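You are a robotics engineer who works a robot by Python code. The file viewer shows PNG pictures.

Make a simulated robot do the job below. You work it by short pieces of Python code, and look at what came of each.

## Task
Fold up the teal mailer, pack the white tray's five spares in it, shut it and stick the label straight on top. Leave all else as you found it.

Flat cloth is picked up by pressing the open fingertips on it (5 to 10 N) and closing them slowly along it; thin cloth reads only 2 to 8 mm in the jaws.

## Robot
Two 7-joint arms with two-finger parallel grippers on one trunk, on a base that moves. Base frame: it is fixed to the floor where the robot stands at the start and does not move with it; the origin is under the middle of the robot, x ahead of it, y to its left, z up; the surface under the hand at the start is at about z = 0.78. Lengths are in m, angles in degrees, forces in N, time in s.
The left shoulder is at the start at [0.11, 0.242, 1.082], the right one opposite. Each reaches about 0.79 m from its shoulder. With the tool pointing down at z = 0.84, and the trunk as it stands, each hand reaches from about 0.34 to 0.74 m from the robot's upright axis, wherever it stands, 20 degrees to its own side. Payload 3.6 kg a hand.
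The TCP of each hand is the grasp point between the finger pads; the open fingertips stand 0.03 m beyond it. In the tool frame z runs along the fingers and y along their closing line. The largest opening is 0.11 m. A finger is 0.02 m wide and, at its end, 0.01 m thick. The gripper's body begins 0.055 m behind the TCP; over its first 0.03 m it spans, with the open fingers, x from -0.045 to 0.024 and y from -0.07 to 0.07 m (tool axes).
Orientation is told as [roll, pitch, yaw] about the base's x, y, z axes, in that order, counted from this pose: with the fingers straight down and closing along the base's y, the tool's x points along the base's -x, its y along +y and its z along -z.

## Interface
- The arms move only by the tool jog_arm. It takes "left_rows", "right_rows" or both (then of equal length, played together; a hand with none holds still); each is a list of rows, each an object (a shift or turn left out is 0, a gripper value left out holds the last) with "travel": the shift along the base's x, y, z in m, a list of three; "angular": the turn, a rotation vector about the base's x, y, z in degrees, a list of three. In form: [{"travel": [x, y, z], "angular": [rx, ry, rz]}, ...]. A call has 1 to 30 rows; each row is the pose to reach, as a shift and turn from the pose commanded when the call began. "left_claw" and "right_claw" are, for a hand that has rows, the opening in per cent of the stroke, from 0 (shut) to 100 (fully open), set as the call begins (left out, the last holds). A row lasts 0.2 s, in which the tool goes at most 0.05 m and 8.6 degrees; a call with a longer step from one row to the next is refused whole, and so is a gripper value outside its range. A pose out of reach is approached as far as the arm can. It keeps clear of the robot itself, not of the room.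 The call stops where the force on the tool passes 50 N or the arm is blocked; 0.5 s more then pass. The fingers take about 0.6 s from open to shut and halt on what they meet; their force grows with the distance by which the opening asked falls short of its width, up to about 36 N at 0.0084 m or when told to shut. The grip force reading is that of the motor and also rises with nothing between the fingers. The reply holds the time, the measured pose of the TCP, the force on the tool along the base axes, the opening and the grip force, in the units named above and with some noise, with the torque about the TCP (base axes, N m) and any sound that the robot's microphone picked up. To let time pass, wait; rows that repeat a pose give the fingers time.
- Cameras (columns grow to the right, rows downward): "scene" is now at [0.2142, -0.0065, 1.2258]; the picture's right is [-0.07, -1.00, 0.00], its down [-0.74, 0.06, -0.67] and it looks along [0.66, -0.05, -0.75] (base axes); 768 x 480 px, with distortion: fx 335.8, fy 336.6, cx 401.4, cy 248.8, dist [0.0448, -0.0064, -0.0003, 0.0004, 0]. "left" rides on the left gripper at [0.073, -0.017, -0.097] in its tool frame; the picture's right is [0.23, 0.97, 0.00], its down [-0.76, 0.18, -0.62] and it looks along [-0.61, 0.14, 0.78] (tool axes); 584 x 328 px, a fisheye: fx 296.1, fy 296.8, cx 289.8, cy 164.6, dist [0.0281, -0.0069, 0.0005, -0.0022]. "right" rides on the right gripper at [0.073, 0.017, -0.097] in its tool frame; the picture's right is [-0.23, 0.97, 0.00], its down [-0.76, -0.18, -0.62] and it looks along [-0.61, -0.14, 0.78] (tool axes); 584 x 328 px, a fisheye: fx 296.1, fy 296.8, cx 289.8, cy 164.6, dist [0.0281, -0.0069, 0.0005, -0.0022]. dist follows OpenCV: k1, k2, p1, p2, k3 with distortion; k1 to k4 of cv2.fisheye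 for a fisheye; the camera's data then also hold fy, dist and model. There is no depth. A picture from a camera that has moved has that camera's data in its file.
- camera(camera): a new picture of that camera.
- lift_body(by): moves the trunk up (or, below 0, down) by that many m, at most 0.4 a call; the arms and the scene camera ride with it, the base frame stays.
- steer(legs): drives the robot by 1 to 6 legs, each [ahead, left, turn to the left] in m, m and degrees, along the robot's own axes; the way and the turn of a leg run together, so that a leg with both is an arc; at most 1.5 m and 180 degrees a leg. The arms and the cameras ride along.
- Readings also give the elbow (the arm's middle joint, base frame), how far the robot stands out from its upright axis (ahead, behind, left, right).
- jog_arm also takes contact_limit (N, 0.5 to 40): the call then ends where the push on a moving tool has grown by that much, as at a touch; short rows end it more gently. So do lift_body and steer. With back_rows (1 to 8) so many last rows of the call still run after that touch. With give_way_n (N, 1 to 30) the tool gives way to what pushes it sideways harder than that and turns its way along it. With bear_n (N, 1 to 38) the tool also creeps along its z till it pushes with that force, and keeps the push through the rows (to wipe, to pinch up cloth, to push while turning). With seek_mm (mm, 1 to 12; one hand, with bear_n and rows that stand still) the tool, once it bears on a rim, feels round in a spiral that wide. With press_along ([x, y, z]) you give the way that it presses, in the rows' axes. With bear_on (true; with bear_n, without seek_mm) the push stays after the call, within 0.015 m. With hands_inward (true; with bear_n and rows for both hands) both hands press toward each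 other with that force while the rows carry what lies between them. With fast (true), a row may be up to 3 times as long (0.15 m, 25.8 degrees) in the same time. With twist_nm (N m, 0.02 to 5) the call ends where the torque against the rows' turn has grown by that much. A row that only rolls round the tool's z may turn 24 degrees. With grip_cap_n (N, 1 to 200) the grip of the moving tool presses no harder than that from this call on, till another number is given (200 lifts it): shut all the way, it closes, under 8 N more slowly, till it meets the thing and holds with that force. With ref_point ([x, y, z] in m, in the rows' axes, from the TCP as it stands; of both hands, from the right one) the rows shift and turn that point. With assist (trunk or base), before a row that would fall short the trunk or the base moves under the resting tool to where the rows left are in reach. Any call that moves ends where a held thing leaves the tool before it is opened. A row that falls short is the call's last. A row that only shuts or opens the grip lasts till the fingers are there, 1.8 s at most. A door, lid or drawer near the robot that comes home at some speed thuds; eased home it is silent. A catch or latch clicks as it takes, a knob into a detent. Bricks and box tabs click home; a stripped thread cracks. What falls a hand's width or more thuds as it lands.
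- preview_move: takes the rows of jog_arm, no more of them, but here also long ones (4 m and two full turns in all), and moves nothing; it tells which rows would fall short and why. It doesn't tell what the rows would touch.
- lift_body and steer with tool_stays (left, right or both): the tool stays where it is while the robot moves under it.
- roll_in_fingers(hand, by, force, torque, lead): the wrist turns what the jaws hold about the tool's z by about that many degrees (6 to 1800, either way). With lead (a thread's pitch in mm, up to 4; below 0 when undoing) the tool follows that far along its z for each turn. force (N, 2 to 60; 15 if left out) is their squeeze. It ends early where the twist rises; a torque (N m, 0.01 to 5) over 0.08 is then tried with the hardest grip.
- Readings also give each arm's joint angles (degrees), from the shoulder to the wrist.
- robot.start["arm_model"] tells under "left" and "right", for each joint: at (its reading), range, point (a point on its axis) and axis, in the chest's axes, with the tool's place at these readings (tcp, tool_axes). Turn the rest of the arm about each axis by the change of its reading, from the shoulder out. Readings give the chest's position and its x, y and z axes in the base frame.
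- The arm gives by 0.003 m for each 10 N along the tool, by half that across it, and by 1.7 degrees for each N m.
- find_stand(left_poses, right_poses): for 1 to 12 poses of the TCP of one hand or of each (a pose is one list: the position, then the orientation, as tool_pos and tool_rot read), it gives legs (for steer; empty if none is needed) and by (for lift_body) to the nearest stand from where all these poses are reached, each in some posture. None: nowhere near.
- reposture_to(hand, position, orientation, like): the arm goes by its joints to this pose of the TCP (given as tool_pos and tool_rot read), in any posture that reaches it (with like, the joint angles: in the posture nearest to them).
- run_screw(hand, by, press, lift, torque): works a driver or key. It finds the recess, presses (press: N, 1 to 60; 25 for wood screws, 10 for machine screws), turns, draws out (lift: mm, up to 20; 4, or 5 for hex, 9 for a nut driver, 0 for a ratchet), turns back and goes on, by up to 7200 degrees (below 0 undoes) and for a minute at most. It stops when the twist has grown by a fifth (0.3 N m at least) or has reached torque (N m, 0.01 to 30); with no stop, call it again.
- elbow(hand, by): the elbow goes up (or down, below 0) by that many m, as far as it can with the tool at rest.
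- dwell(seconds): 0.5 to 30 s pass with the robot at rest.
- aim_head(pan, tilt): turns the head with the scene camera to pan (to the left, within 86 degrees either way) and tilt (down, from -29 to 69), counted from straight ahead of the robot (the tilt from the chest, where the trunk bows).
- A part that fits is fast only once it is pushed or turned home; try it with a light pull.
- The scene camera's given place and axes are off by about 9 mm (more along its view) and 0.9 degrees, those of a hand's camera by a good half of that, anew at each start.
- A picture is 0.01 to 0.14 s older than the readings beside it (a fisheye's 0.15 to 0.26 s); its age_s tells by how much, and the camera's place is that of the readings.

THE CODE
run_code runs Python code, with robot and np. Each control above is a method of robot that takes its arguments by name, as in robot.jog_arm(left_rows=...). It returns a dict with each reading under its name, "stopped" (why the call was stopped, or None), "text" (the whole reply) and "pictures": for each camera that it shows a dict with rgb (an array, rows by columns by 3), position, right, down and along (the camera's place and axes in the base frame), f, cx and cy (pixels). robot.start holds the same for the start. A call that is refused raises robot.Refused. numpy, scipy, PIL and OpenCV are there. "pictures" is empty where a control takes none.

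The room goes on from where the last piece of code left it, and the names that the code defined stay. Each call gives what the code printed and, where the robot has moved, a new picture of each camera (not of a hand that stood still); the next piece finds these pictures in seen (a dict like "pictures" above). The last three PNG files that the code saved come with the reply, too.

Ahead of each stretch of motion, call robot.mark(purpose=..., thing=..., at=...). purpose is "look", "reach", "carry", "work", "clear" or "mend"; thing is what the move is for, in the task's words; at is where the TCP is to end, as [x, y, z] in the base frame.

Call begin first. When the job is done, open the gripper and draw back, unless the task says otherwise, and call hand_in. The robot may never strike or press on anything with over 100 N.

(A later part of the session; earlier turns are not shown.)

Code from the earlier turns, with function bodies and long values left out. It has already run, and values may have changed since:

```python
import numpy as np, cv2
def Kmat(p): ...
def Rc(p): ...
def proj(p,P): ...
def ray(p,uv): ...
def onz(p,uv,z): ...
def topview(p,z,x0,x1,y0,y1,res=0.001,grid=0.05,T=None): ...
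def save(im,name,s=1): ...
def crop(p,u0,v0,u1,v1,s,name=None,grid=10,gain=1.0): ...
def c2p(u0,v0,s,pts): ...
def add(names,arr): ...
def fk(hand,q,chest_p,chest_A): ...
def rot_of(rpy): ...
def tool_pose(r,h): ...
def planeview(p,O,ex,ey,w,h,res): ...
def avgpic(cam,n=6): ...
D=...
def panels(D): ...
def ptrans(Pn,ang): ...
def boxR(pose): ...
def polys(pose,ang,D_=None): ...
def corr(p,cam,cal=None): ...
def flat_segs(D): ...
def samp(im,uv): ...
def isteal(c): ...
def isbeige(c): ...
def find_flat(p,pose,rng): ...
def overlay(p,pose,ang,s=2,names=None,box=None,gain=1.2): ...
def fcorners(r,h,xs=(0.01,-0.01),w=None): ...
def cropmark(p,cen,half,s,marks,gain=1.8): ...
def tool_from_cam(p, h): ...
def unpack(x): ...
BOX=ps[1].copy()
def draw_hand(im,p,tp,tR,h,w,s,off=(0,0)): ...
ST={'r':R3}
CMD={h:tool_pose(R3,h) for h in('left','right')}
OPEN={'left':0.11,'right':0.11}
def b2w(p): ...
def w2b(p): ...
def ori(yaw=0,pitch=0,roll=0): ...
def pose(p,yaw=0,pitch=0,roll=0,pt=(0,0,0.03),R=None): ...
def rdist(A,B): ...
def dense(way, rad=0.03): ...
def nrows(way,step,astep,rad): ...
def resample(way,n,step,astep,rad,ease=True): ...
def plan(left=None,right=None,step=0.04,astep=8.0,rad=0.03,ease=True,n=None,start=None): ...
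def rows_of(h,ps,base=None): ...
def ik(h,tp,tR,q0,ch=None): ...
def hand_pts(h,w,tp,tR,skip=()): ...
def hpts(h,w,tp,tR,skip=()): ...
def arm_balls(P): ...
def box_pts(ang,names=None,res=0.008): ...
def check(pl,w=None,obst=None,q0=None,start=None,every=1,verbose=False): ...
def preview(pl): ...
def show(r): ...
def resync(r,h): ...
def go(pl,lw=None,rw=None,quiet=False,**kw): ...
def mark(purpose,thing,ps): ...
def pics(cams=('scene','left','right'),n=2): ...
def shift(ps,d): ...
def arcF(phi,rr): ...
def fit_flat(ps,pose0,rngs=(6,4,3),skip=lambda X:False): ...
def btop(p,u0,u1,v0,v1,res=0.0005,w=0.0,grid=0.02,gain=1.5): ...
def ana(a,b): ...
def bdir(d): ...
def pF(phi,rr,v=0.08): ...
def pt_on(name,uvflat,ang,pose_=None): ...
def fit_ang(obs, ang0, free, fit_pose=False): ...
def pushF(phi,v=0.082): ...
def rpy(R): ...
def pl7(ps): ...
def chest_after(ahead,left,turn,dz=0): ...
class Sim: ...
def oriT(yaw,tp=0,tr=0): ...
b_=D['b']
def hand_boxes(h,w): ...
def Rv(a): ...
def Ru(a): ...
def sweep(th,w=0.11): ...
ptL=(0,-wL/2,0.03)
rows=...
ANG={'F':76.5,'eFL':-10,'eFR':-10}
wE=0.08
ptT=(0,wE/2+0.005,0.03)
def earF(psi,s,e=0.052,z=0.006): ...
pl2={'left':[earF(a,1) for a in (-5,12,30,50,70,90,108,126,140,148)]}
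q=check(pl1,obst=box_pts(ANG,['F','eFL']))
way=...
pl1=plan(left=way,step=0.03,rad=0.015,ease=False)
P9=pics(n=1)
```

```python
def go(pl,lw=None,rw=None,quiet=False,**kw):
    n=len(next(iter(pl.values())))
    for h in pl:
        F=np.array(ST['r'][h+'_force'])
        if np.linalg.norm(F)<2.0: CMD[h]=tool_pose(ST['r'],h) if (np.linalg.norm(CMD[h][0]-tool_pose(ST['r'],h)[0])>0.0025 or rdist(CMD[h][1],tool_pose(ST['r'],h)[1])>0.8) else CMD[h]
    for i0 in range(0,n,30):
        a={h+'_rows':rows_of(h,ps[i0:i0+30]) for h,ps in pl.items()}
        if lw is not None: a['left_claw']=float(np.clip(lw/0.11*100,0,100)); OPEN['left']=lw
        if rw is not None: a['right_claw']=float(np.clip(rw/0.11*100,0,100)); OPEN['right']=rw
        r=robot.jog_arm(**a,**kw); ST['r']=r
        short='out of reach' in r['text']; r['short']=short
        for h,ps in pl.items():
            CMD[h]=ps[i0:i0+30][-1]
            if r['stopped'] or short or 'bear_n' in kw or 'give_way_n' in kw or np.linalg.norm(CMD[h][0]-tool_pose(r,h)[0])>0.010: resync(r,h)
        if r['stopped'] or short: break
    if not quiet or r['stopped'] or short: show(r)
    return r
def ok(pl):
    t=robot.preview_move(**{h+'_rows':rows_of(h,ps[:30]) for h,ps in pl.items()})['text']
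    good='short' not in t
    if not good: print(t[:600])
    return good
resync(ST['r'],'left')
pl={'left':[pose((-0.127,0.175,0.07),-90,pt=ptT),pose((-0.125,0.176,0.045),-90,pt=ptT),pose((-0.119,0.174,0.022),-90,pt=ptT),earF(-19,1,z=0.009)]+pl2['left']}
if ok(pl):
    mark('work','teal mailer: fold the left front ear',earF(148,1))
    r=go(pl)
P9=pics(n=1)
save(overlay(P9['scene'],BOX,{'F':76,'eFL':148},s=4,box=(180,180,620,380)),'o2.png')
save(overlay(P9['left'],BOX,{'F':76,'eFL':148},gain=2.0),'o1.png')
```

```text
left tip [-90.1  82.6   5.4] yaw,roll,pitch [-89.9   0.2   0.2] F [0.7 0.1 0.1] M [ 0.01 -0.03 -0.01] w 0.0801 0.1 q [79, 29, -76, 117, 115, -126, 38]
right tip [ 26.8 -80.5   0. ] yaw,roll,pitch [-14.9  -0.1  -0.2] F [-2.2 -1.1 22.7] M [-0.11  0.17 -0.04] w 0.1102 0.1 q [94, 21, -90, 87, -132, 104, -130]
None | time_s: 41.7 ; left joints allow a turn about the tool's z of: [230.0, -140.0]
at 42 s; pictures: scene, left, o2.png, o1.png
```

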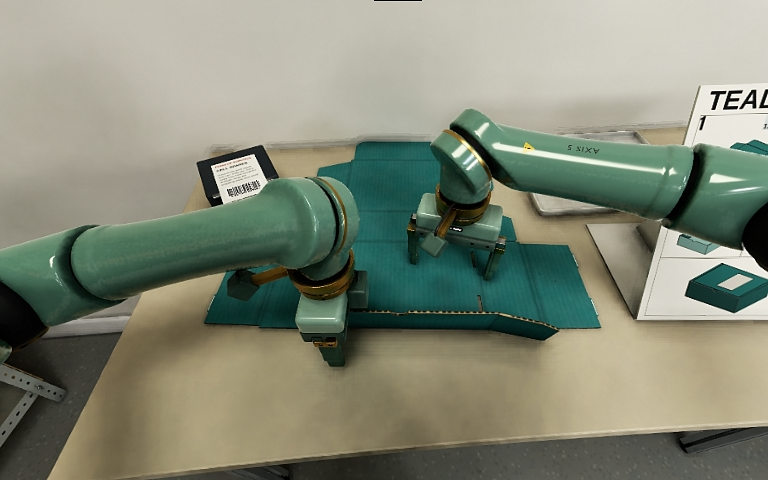

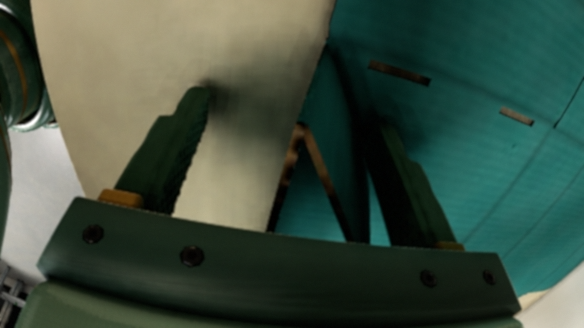

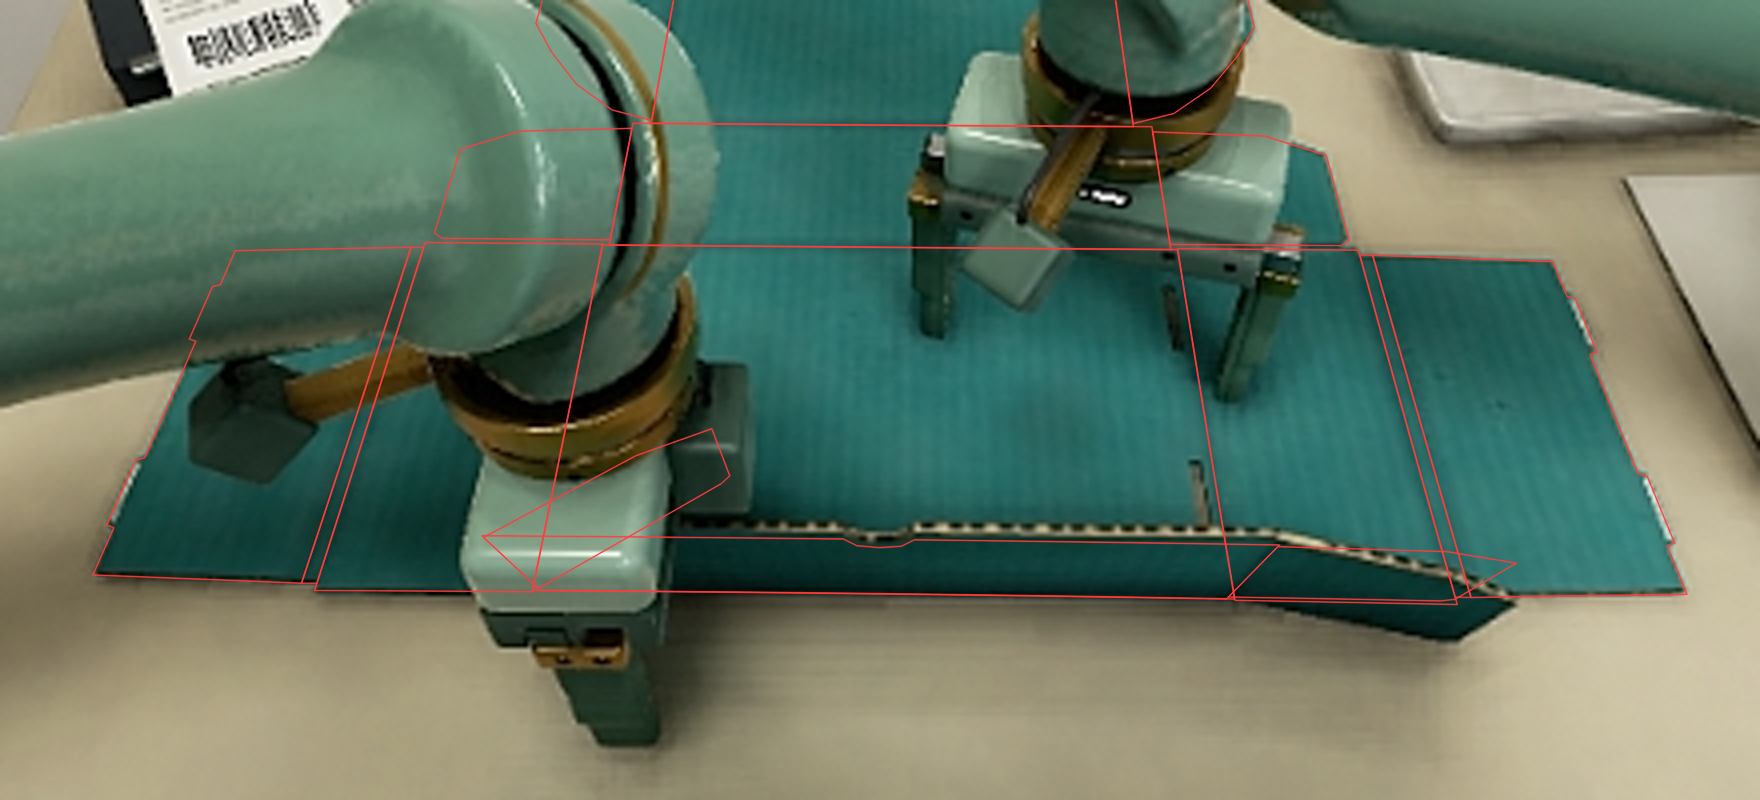

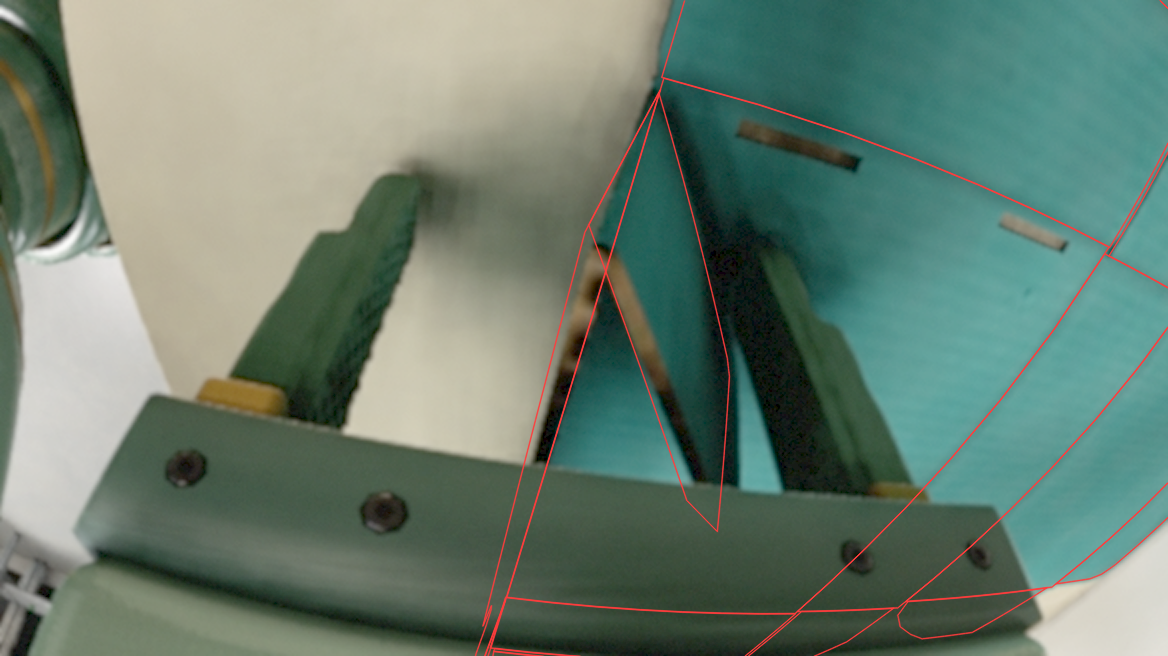

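```python
pinch=pose((-0.077,0.083,0.006),-90)
mark('work','teal mailer: press the left front ear flat',pinch)
r=go({'left':[pose((-0.083,0.083,0.006),-90),pinch,pinch]},lw=0.015)
Pq=pics(('left',),n=1); save(Pq['left']['rgb'],'o3.png',2)
wB=0.045; ptO=(0,wB/2,0.03)  # pad edge of the +y finger
EB=pose((0.115,0.2075,0.003),0,0,-5,pt=ptO)
print((EB[1][:,1]@boxR(BOX)).round(2))
out=[pose((-0.078,0.086,0.010),-90),earF(120,1,z=0.025),earF(98,1,z=0.05),earF(76,1,z=0.08),pose((-0.03,0.165,0.105),-82,pt=ptT)]
mark('clear','teal mailer: left front ear',out[-1])
r=go({'left':out},lw=0.08)
P9=pics(n=1)
save(overlay(P9['scene'],BOX,{'F':76,'eFL':82},s=4,box=(180,180,620,380)),'o2.png')
save(overlay(P9['left'],BOX,{'F':76,'eFL':82},gain=2.0),'o1.png')
```

```text
left tip [-77.   83.5   6. ] yaw,roll,pitch [-90.4   0.1   0.1] F [-0.4 -0.2  0.7] M [ 0.   -0.02  0.01] w 0.0127 0.4 q [79, 29, -75, 115, 115, -126, 35]
right tip [ 26.8 -80.5   0. ] yaw,roll,pitch [-14.9  -0.1  -0.2] F [-1.7 -0.7 22.2] M [-0.12  0.15  0.02] w 0.1102 0.0 q [94, 21, -90, 87, -132, 104, -130]
None | time_s: 42.5 ; left joints allow a turn about the tool's z of: [220.0, -150.0]
[ 0.    1.   -0.09]
left tip [-73.8 156.9 104.5] yaw,roll,pitch [-82.   -0.    0.3] F [0.1 0.4 0.1] M [ 0.02 -0.03  0.02] w 0.0798 0.1 q [95, 43, -73, 121, 135, -128, 41]
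right tip [ 26.8 -80.5   0. ] yaw,roll,pitch [-14.9  -0.1  -0.2] F [-2.2 -1.4 21.9] M [-0.12  0.12  0.01] w 0.1102 0.1 q [94, 21, -90, 87, -132, 104, -130]
None | time_s: 44.1 ; left joints allow a turn about the tool's z of: [240.0, -180.0]
at 44 s; pictures: scene, left, o3.png, o2.png, o1.png
```

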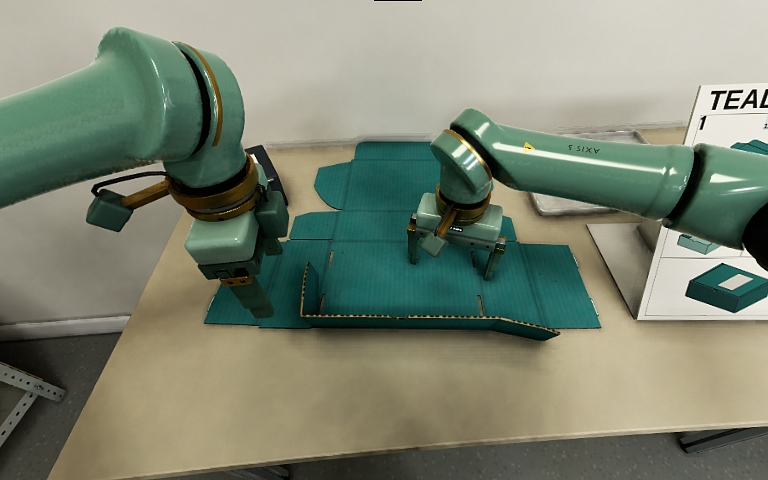

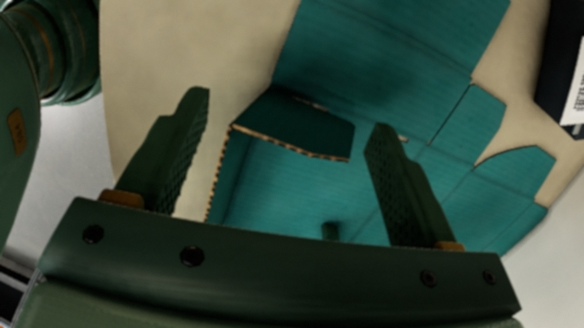

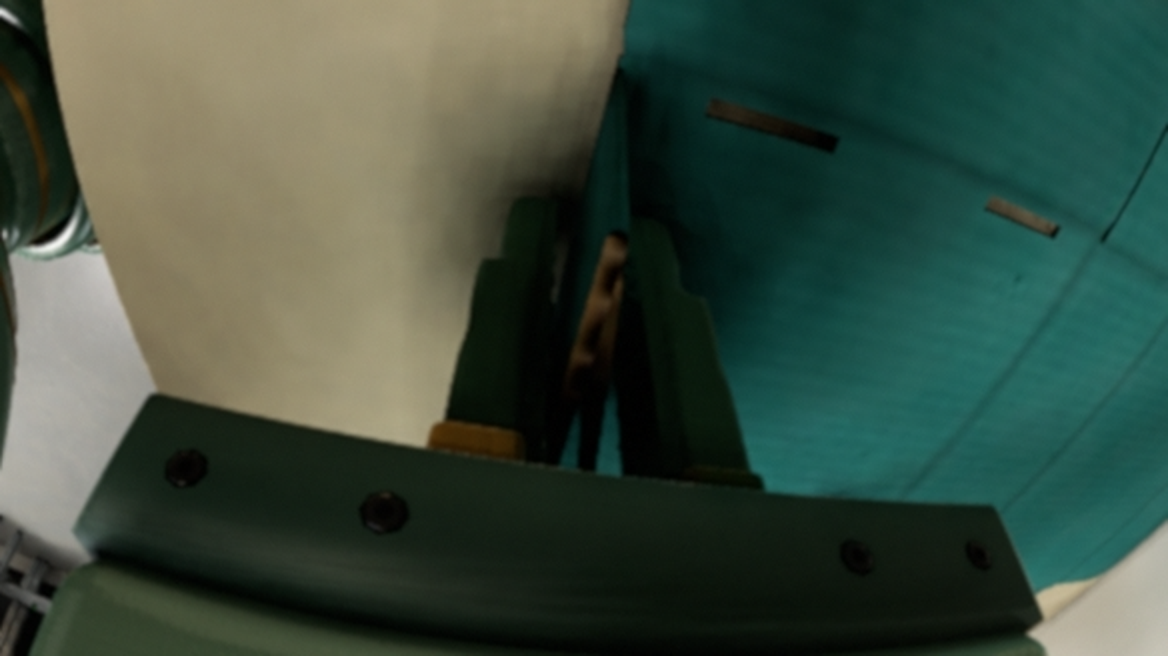

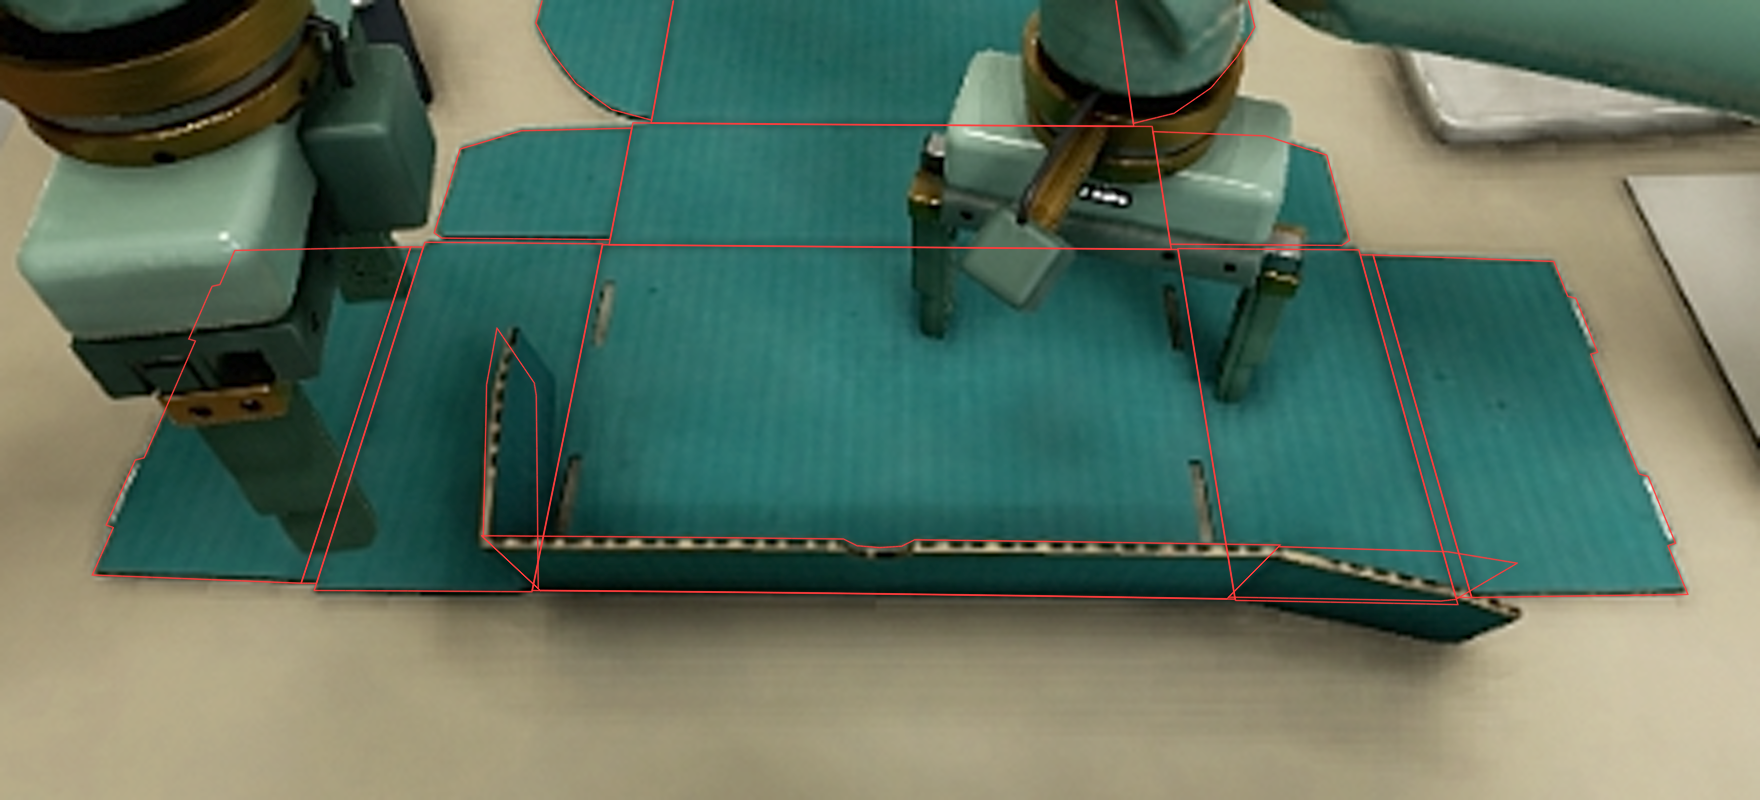

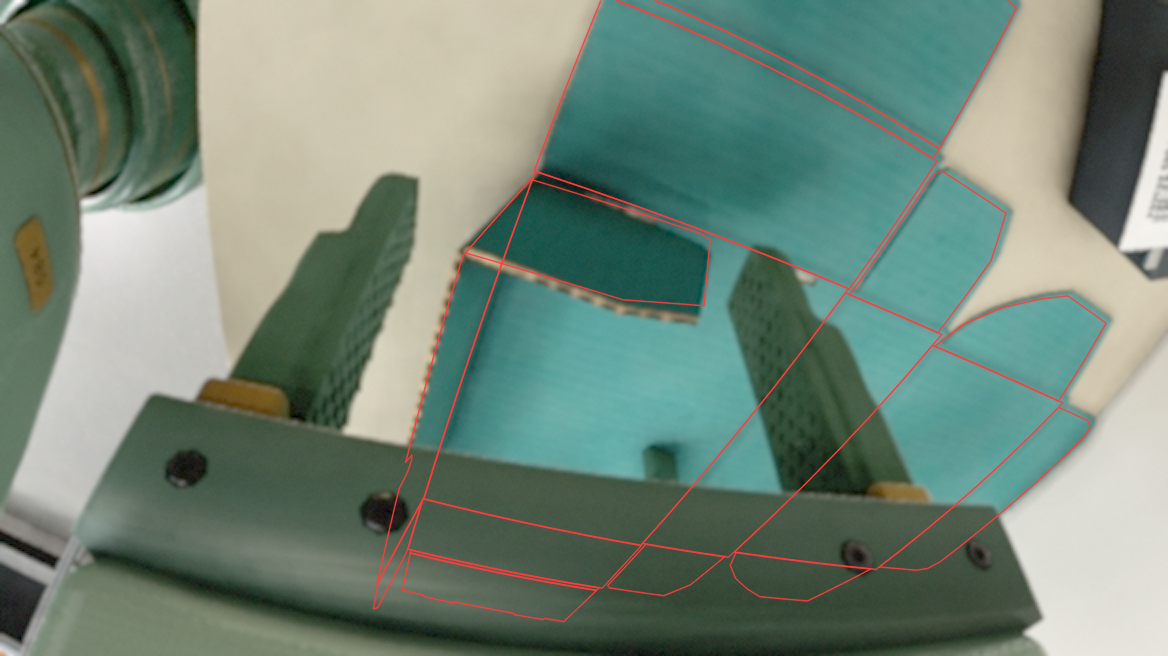

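```python
ANG={'F':75,'eFL':85,'eFR':-10}
def Fb(r,h): return np.array(r[h+'_force'])@boxR(BOX)
def touch_table(h):
    c0=CMD[h]
    return go({h:[shift(c0,(0,0,-z)) for z in np.arange(0.002,0.012,0.0015)]},contact_limit=2.8,quiet=True)
def press_edge(h,dirb,N,gap=0.003):
    c0=CMD[h]; d=np.array(dirb,float)*gap+[0,0,-0.0004]
    r=go({h:[shift(c0,d*[.7,.7,1]),shift(c0,d),shift(c0,d)]},bear_n=N,press_along=bdir(dirb),quiet=True)
    for k in range(2):
        if -Fb(r,h)@np.array(dirb)>0.6*N: break
        r=go({h:[CMD[h]]*2},bear_n=N,press_along=bdir(dirb),quiet=True)
    show(r); return r
def lift_arc(h,dirb,Rr,angs,N,a0=0):
    c0=CMD[h]; d=np.array(dirb,float); t0=np.radians(a0); Z=np.array([0,0,1.])
    rows=[shift(c0,d*(Rr*(np.cos(t0)-np.cos(t))+0.0003)+Z*Rr*(np.sin(t)-np.sin(t0))) for t in np.radians(angs)]
    tm=np.radians((a0+angs[-1])/2*0.8)
    return go({h:rows},bear_n=N,press_along=bdir(d*np.cos(tm)-Z*np.sin(tm)))
wB=0.07; ptO=(0,wB/2,0.03)
EB=pose((0.113,0.2065,0.002),0,0,-3.7,pt=ptO)
pl=plan(left=[pose((0.075,0.205,0.085),-25,0,-2,pt=ptO),pose((0.113,0.208,0.03),0,0,-3.7,pt=ptO),EB],step=0.04)
check(pl,{'left':wB},obst=box_pts(ANG,['F','eFL']))
if ok(pl):
    mark('reach','teal mailer: left back ear',EB)
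    r=go(pl,lw=wB)
    r=touch_table('left')
    r=press_edge('left',(0,-1,0),7)
```

```text
13 rows {'l_ik': (-0.0, 12), 'l_obst': (0.073, 12), 'l_fing': (0.017, 3), 'l_low': (0.088, 12), 'r_ik': (-0.0, 12), 'board': (0.088, 12), 'hands': (0.133, 7)} {'left': [89, 26, -77, 67, 112, -106, 73]}
left tip [113.8 169.    5.3] yaw,roll,pitch [ 0.  -4.3  0.4] F [-0.3  0.3  0. ] M [-0.02  0.02 -0.01] w 0.07 0.1 q [90, 26, -78, 66, 113, -106, 72]
right tip [ 26.8 -80.5   0. ] yaw,roll,pitch [-14.9  -0.1  -0.2] F [-2.2 -0.9 22.7] M [-0.16  0.14  0.01] w 0.1102 0.0 q [94, 21, -90, 87, -132, 104, -130]
None | time_s: 47.0 ; left joints allow a turn about the tool's z of: [250.0, -100.0]
left tip [113.6 172.4   0.4] yaw,roll,pitch [ 0.1 -3.4 -0.2] F [-0.6  0.4  1.1] M [0.06 0.   0.01] w 0.07 0.0 q [89, 26, -78, 67, 111, -105, 72]
right tip [ 26.8 -80.5   0. ] yaw,roll,pitch [-14.9  -0.1  -0.2] F [-2.5 -0.6 22.4] M [-0.14  0.12 -0.01] w 0.1102 0.1 q [94, 21, -90, 87, -132, 104, -130]
stopped in row 4 (left hand): the force on the tool changed by as much as was asked; the commanded pose now lies on the row's line, as far along as the tool got | time_s: 48.3 ; left joints allow a turn about the tool's z of: [250.0, -100.0] ; stopped in row 4 (left hand): the force on the tool changed by as much as was asked; the commanded pose now lies on the row's line, as far along as the tool got
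left tip [113.5 166.6  -0.9] yaw,roll,pitch [ 0.1 -3.1 -0.2] F [-0.8  5.9  1.3] M [ 0.24  0.03 -0.02] w 0.0704 3.0 q [89, 25, -78, 67, 111, -105, 73]
right tip [ 26.8 -80.5   0. ] yaw,roll,pitch [-14.9  -0.1  -0.2] F [-1.9 -2.3 22.5] M [-0.05  0.14  0.03] w 0.1102 0.0 q [94, 21, -90, 87, -132, 103, -130]
None | time_s: 49.7 ; left joints allow a turn about the tool's z of: [250.0, -100.0]
at 50 s; pictures: scene, left
```

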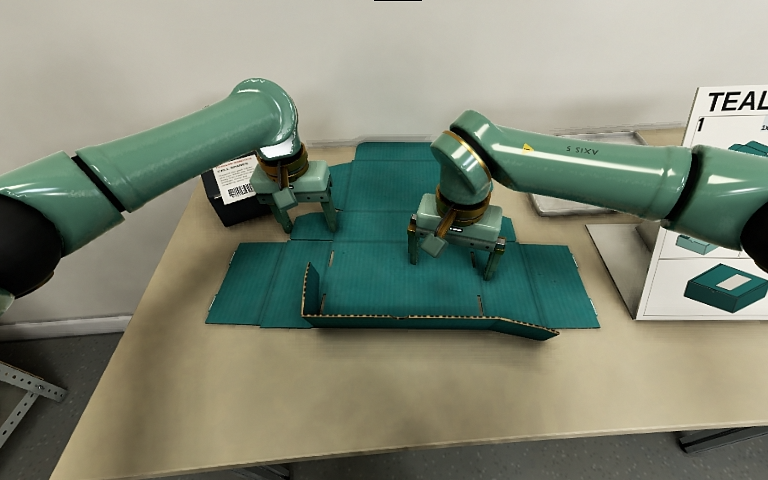

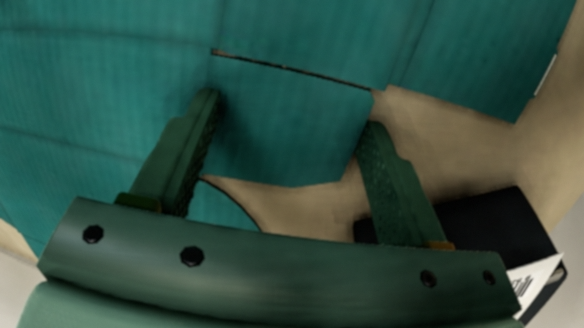

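```python
mark('work','teal mailer: fold the left back ear',pose((0.113,0.172,0.06),0,0,-3.7,pt=ptO))
r=lift_arc('left',(0,-1,0),0.078,[0.7,2.5,6,12,20,29,38,46,51],6.5)
def earB(phi,s,w,rr=None,u=0.115):
    t=np.radians(phi); af=D['af']
    if rr is not None: p=(af+rr*np.cos(t),rr*np.sin(t))
    elif phi<=86: p=(af+0.078*np.cos(t)+0.002*np.sin(t),0.078*np.sin(t)-0.002*np.cos(t)-0.015)
    else: p=(af+0.063*np.cos(t)+0.002*np.sin(t),0.063*np.sin(t)-0.002*np.cos(t))
    return pose((u,s*p[0],p[1]),0 if s>0 else YR,0,-3.7*s,pt=(0,s*w/2,0.03))
YR=0
rows=[earB(48,1,wB,0.085),earB(36,1,wB,0.087),earB(22,1,wB,0.086),earB(9,1,wB,0.085),earB(4,1,wB,0.082)]
r=go({'left':rows})
P9=pics(n=1)
save(overlay(P9['left'],BOX,{**ANG,'eBL':20},gain=2.0),'o1.png')
```

```text
left tip [113.4 134.6  60.8] yaw,roll,pitch [-0.1 -3.5 -0.2] F [ 0.6 -0.1 -0.5] M [-0.01 -0.03  0.  ] w 0.0696 0.0 q [96, 22, -79, 68, 119, -112, 80]
right tip [ 26.9 -80.7   0. ] yaw,roll,pitch [-15.   -0.1  -0.3] F [-3.3  0.2 23. ] M [-0.11  0.12 -0.06] w 0.1103 0.0 q [94, 21, -90, 87, -132, 104, -130]
None | time_s: 52.0 ; left joints allow a turn about the tool's z of: [270.0, -100.0]
left tip [113.8 170.8   7.9] yaw,roll,pitch [-0.1 -3.5 -0.2] F [ 0.7 -0.1 -0.5] M [0.01 0.02 0.04] w 0.0696 0.0 q [90, 26, -78, 67, 112, -106, 73]
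right tip [ 26.9 -80.7   0. ] yaw,roll,pitch [-15.   -0.1  -0.3] F [-1.9 -0.8 22.2] M [-0.17  0.16 -0.02] w 0.1103 0.0 q [94, 21, -90, 87, -132, 104, -130]
None | time_s: 53.4 ; left joints allow a turn about the tool's z of: [250.0, -100.0]
at 53 s; pictures: scene, left, o1.png
```

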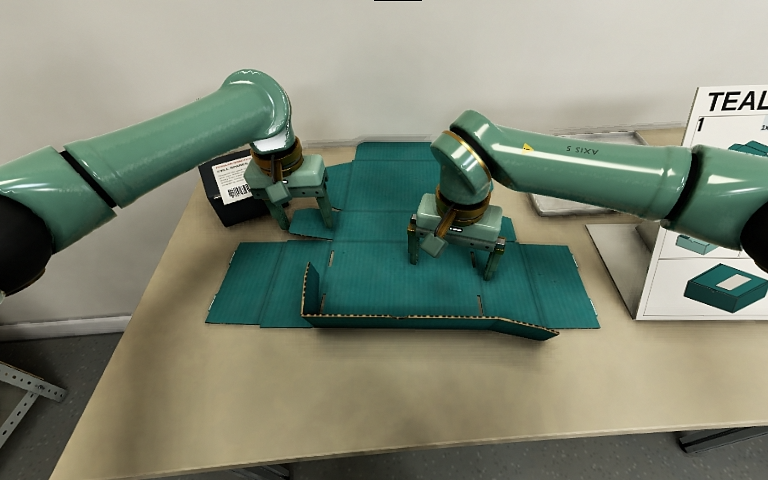

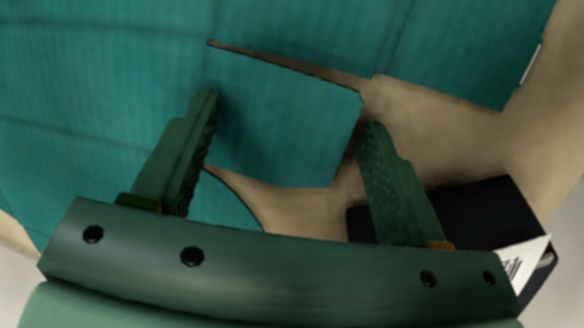

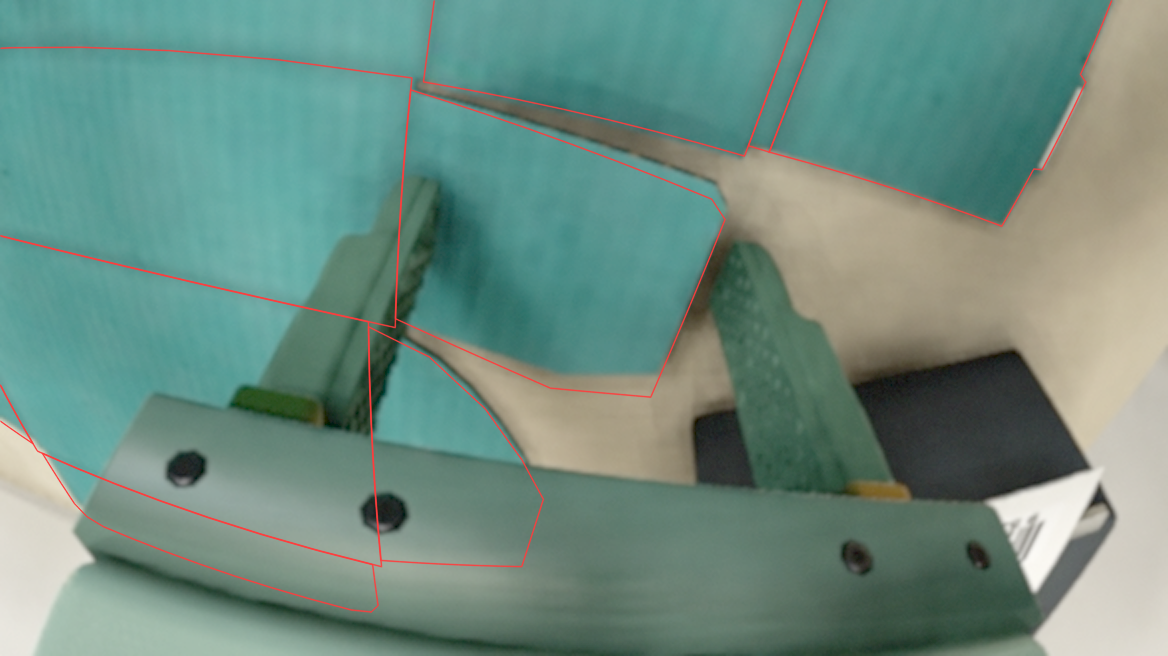

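```python
c0=CMD['left']; t0=np.radians(12)
rows=[shift(c0,(0,-0.004,0)),shift(c0,(0,-0.007,0)),shift(c0,(0,-0.007,0))]+[shift(c0,(0,-0.007-0.078*(np.cos(t0)-np.cos(t)),0.078*(np.sin(t)-np.sin(t0))-dz)) for t,dz in zip(np.radians([14,19,27,37,48]),[0,0,0,.001,.003])]
mark('work','teal mailer: fold the left back ear',earB(170,1,0.028))
r=go({'left':rows},bear_n=4,press_along=bdir((0,-1,0)))
if Fb(r,'left')[1]>1.0:
    r=go({'left':[earB(a,1,wB) for a in (62,76,88)]},quiet=True)
    wB2=0.03
    rows=[earB(a,1,wB2) for a in (112,128,143,156,165,170)]
    check({'left':rows},{'left':wB2})
    r=go({'left':rows},lw=wB2)
P9=pics(n=1)
save(overlay(P9['left'],BOX,{**ANG,'eBL':170},gain=2.0),'o1.png')
```

```text
left tip [114.1 144.7  47.9] yaw,roll,pitch [ 0.1 -3.4 -0.4] F [0.1 1.1 0.3] M [ 0.04  0.03 -0.03] w 0.0702 0.7 q [94, 24, -78, 68, 117, -111, 79]
right tip [ 26.9 -80.7   0. ] yaw,roll,pitch [-15.1  -0.1  -0.2] F [-1.8 -1.2 23.5] M [-0.1   0.15 -0.1 ] w 0.1103 0.0 q [94, 21, -90, 87, -132, 104, -130]
None | time_s: 55.4 ; left joints allow a turn about the tool's z of: [260.0, -100.0]
6 rows {'l_ik': (-0.0, 5), 'l_low': (0.098, 5), 'r_ik': (-0.0, 5), 'board': (0.089, 0), 'hands': (0.033, 5)} {'left': [92, 8, -80, 55, 112, -105, 79]}
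left tip [115.1  45.9  13.9] yaw,roll,pitch [-0.6 -3.8  0.2] F [0.1 0.6 0.3] M [ 0.05 -0.03  0.  ] w 0.0301 0.0 q [92, 8, -80, 55, 112, -106, 79]
right tip [ 26.9 -80.7   0. ] yaw,roll,pitch [-15.1  -0.1  -0.2] F [-2.2 -0.9 22.3] M [-0.14  0.12 -0.07] w 0.1103 0.1 q [94, 21, -90, 87, -132, 104, -130]
None | time_s: 57.9 ; left joints allow a turn about the tool's z of: [250.0, -100.0]
at 58 s; pictures: scene, left, o1.png
```

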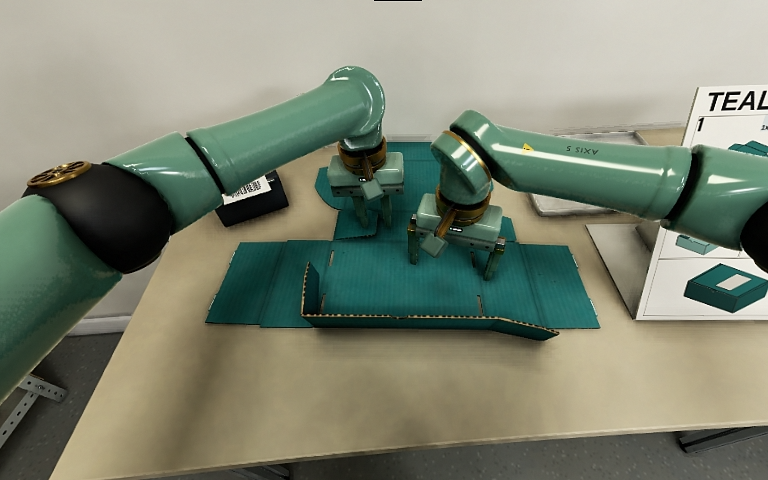

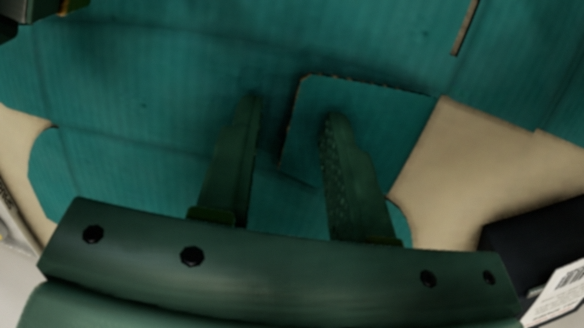

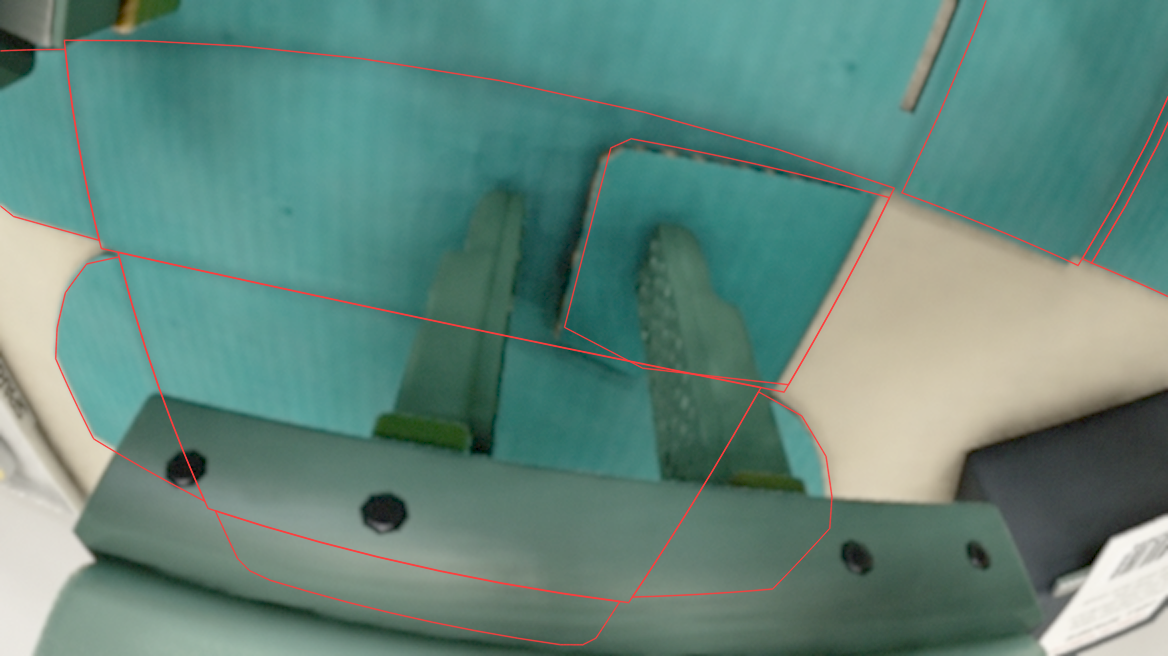

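```python
rows=[earB(a,1,wB2) for a in (158,138,116,96)]+[shift(earB(86,1,wB2),(-0.004,0.002,0.018)),shift(earB(86,1,wB2),(-0.02,0.0,0.036))]
mark('clear','teal mailer: left back ear',rows[-1])
r=go({'left':rows},quiet=True)
ANG={'F':75,'eFL':85,'eFR':-10,'eBL':85}
resync(ST['r'],'right')
YR=0; wB=0.07; ptOR=(0,-wB/2,0.03)
EBR=pose((0.113,-0.2065,0.002),0,0,3.7,pt=ptOR); HoldL=pose((0.0,0.07,0.003),0)
pl=plan(left=[pose((0.02,0.075,0.10),0),pose((0.0,0.07,0.06),0),HoldL],right=[pose((0.03,-0.085,0.03),-15),pose((0.11,-0.208,0.03),0,0,3.7,pt=ptOR),EBR],step=0.035)
check(pl,{'left':0.06,'right':wB},obst=box_pts(ANG,['F','eFL','eBL','eFR'])); print(ok(pl))
```

```text
7 rows {'l_ik': (-0.0, 6), 'l_obst': (0.011, 6), 'l_fing': (0.014, 5), 'l_low': (0.091, 6), 'r_ik': (-0.0, 6), 'board': (0.044, 6), 'r_obst': (0.069, 0), 'r_fing': (0.09, 0), 'r_low': (0.088, 6), 'hands': (0.074, 1)} {'left': [91, 24, -87, 94, 112, -108, 105], 'right': [102, 25, -101, 67, -111, 90, -165]}
True
at 60 s; pictures: scene, left
```

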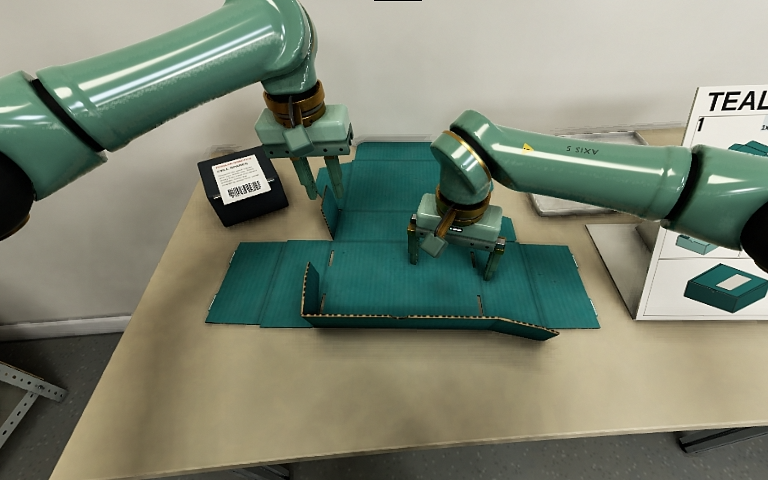

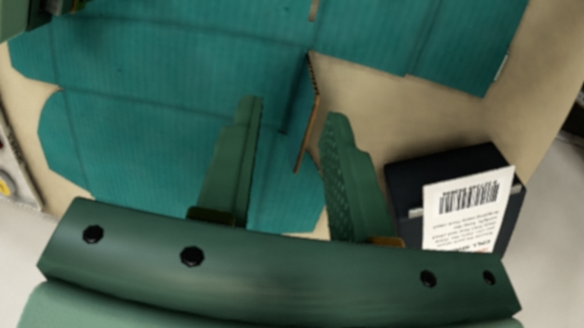

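```python
mark('reach','teal mailer: right back ear and base',EBR)
pl=plan(left=[pose((0.02,0.075,0.10),0),pose((0.0,0.07,0.06),0),HoldL],right=[pose((0.03,-0.085,0.03),-15),pose((0.11,-0.208,0.03),0,0,3.7,pt=ptOR),EBR],step=0.03)
r=go(pl,lw=0.06,rw=wB)
mark('work','teal mailer: hold the base down',shift(HoldL,(0,0,-0.003)))
r=go({'left':[shift(CMD['left'],(0,0,-0.003)),shift(CMD['left'],(0,0,-0.006))]},bear_n=28,bear_on=True,quiet=True)
mark('reach','teal mailer: right back ear',shift(EBR,(0,0.005,-0.004)))
r=touch_table('right')
r=press_edge('right',(0,1,0),7)
```

```text
left tip [ 1.5 68.3  2.6] yaw,roll,pitch [ 0.1 -0.1  0.1] F [-0.7 -0.8  1.2] M [-0.   -0.01 -0.02] w 0.0601 0.1 q [92, 23, -88, 95, 112, -106, 105]
right tip [ 113.2 -172.     0.9] yaw,roll,pitch [ 0.1  3.7 -0.1] F [ 0.6 -0.4 -0.3] M [ 0.01  0.04 -0.02] w 0.0699 0.1 q [96, 26, -91, 68, -121, 96, -167]
None | time_s: 62.2 ; left joints allow a turn about the tool's z of: [300.0, -70.0] ; right joints allow a turn about the tool's z of: [350.0, -10.0]
left tip [ 1.3 68.2 -0.2] yaw,roll,pitch [ 0.2  0.  -0.2] F [-0.9  4.3 28.1] M [0.23 0.13 0.03] w 0.0599 1.4 q [92, 23, -88, 94, 112, -106, 104]
right tip [ 112.1 -170.9   -0. ] yaw,roll,pitch [ 0.1  3.5 -0.2] F [-0.7  0.4  0.7] M [-0.04  0.01 -0.04] w 0.0699 0.1 q [96, 25, -91, 67, -121, 96, -167]
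stopped in row 5 (right hand): the force on the tool changed by as much as was asked; the commanded pose now lies on the row's line, as far along as the tool got | time_s: 64.4 ; right joints allow a turn about the tool's z of: [350.0, 0.0] ; stopped in row 5 (right hand): the force on the tool changed by as much as was asked; the commanded pose now lies on the row's line, as far along as the tool got
left tip [ 1.3 68.2 -0.2] yaw,roll,pitch [ 0.2  0.  -0.2] F [-1.5  4.8 28. ] M [0.16 0.09 0.02] w 0.0599 0.0 q [92, 23, -88, 94, 112, -106, 104]
right tip [ 113.7 -165.4    0.5] yaw,roll,pitch [-0.1  3.4  0.1] F [-1.3 -6.   1.6] M [-0.23  0.03  0.  ] w 0.0706 2.5 q [96, 24, -92, 66, -121, 96, -167]
None | time_s: 66.0 ; right joints allow a turn about the tool's z of: [350.0, -10.0]
at 66 s; pictures: scene, right, left
```

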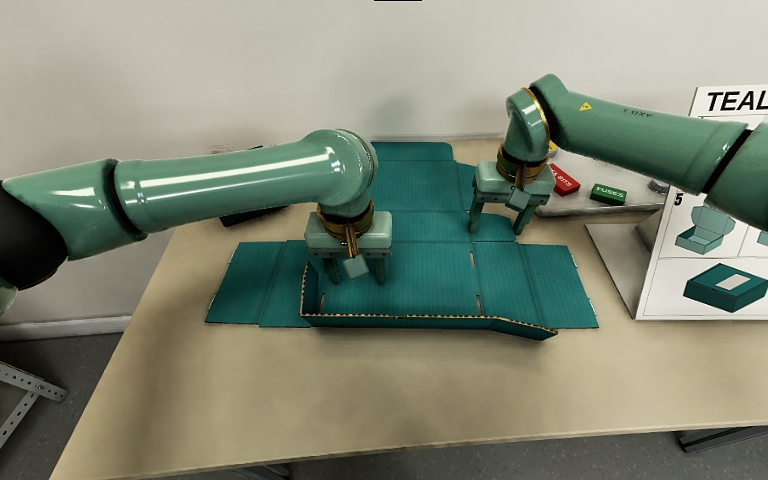

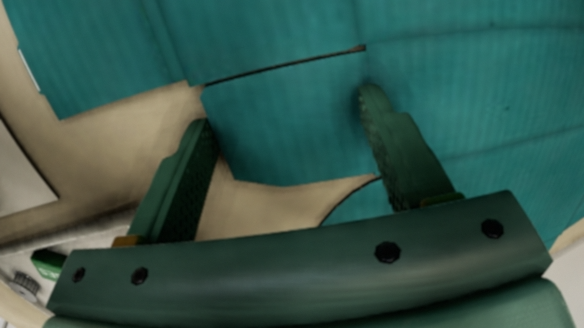

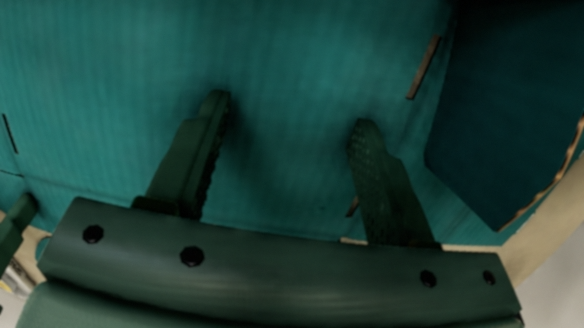

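```python
Ptray=pics(('scene','right'),n=1)
c0=CMD['right']; angs=[0.7,2.5,6,12,19,27,34,39]
rows=[shift(c0,(0,0.078*(1-np.cos(t)),0.078*np.sin(t))) for t in np.radians(angs)]
if ok({'right':rows}):
    mark('work','teal mailer: fold the right back ear',rows[-1])
    r=lift_arc('right',(0,1,0),0.078,angs,6.5)
    rows=[earB(35,-1,wB,0.085),earB(23,-1,wB,0.086),earB(10,-1,wB,0.085),earB(3,-1,wB,0.082)]
    r=go({'right':rows})
    P9=pics(('right',),n=1)
    save(overlay(P9['right'],BOX,{**ANG,'eBR':12},gain=2.0),'o1.png')
```

```text
left tip [ 1.5 68.3 -0.2] yaw,roll,pitch [ 0.3  0.  -0.3] F [-0.7  3.2 28. ] M [0.19 0.09 0.07] w 0.0599 0.3 q [92, 23, -88, 94, 112, -106, 104]
right tip [ 112.6 -146.8   49. ] yaw,roll,pitch [-0.1  3.7  0.2] F [-0.1 -0.6 -0.7] M [-0.03 -0.05 -0.06] w 0.0699 0.1 q [102, 23, -92, 68, -120, 101, -166]
None | time_s: 68.0 ; right joints allow a turn about the tool's z of: [350.0, -10.0]
left tip [ 1.5 68.3 -0.2] yaw,roll,pitch [ 0.3  0.  -0.2] F [-2.4  3.8 27.3] M [0.16 0.11 0.03] w 0.0599 0.6 q [92, 23, -88, 94, 112, -106, 104]
right tip [ 116.1 -171.1    5.4] yaw,roll,pitch [-0.1  3.8  0.2] F [ 1.1 -0.2  0. ] M [-0.03  0.01 -0.01] w 0.0699 0.1 q [97, 24, -92, 66, -120, 96, -168]
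None | time_s: 69.8 ; right joints allow a turn about the tool's z of: [360.0, 0.0]
at 70 s; pictures: scene, right, o1.png
```

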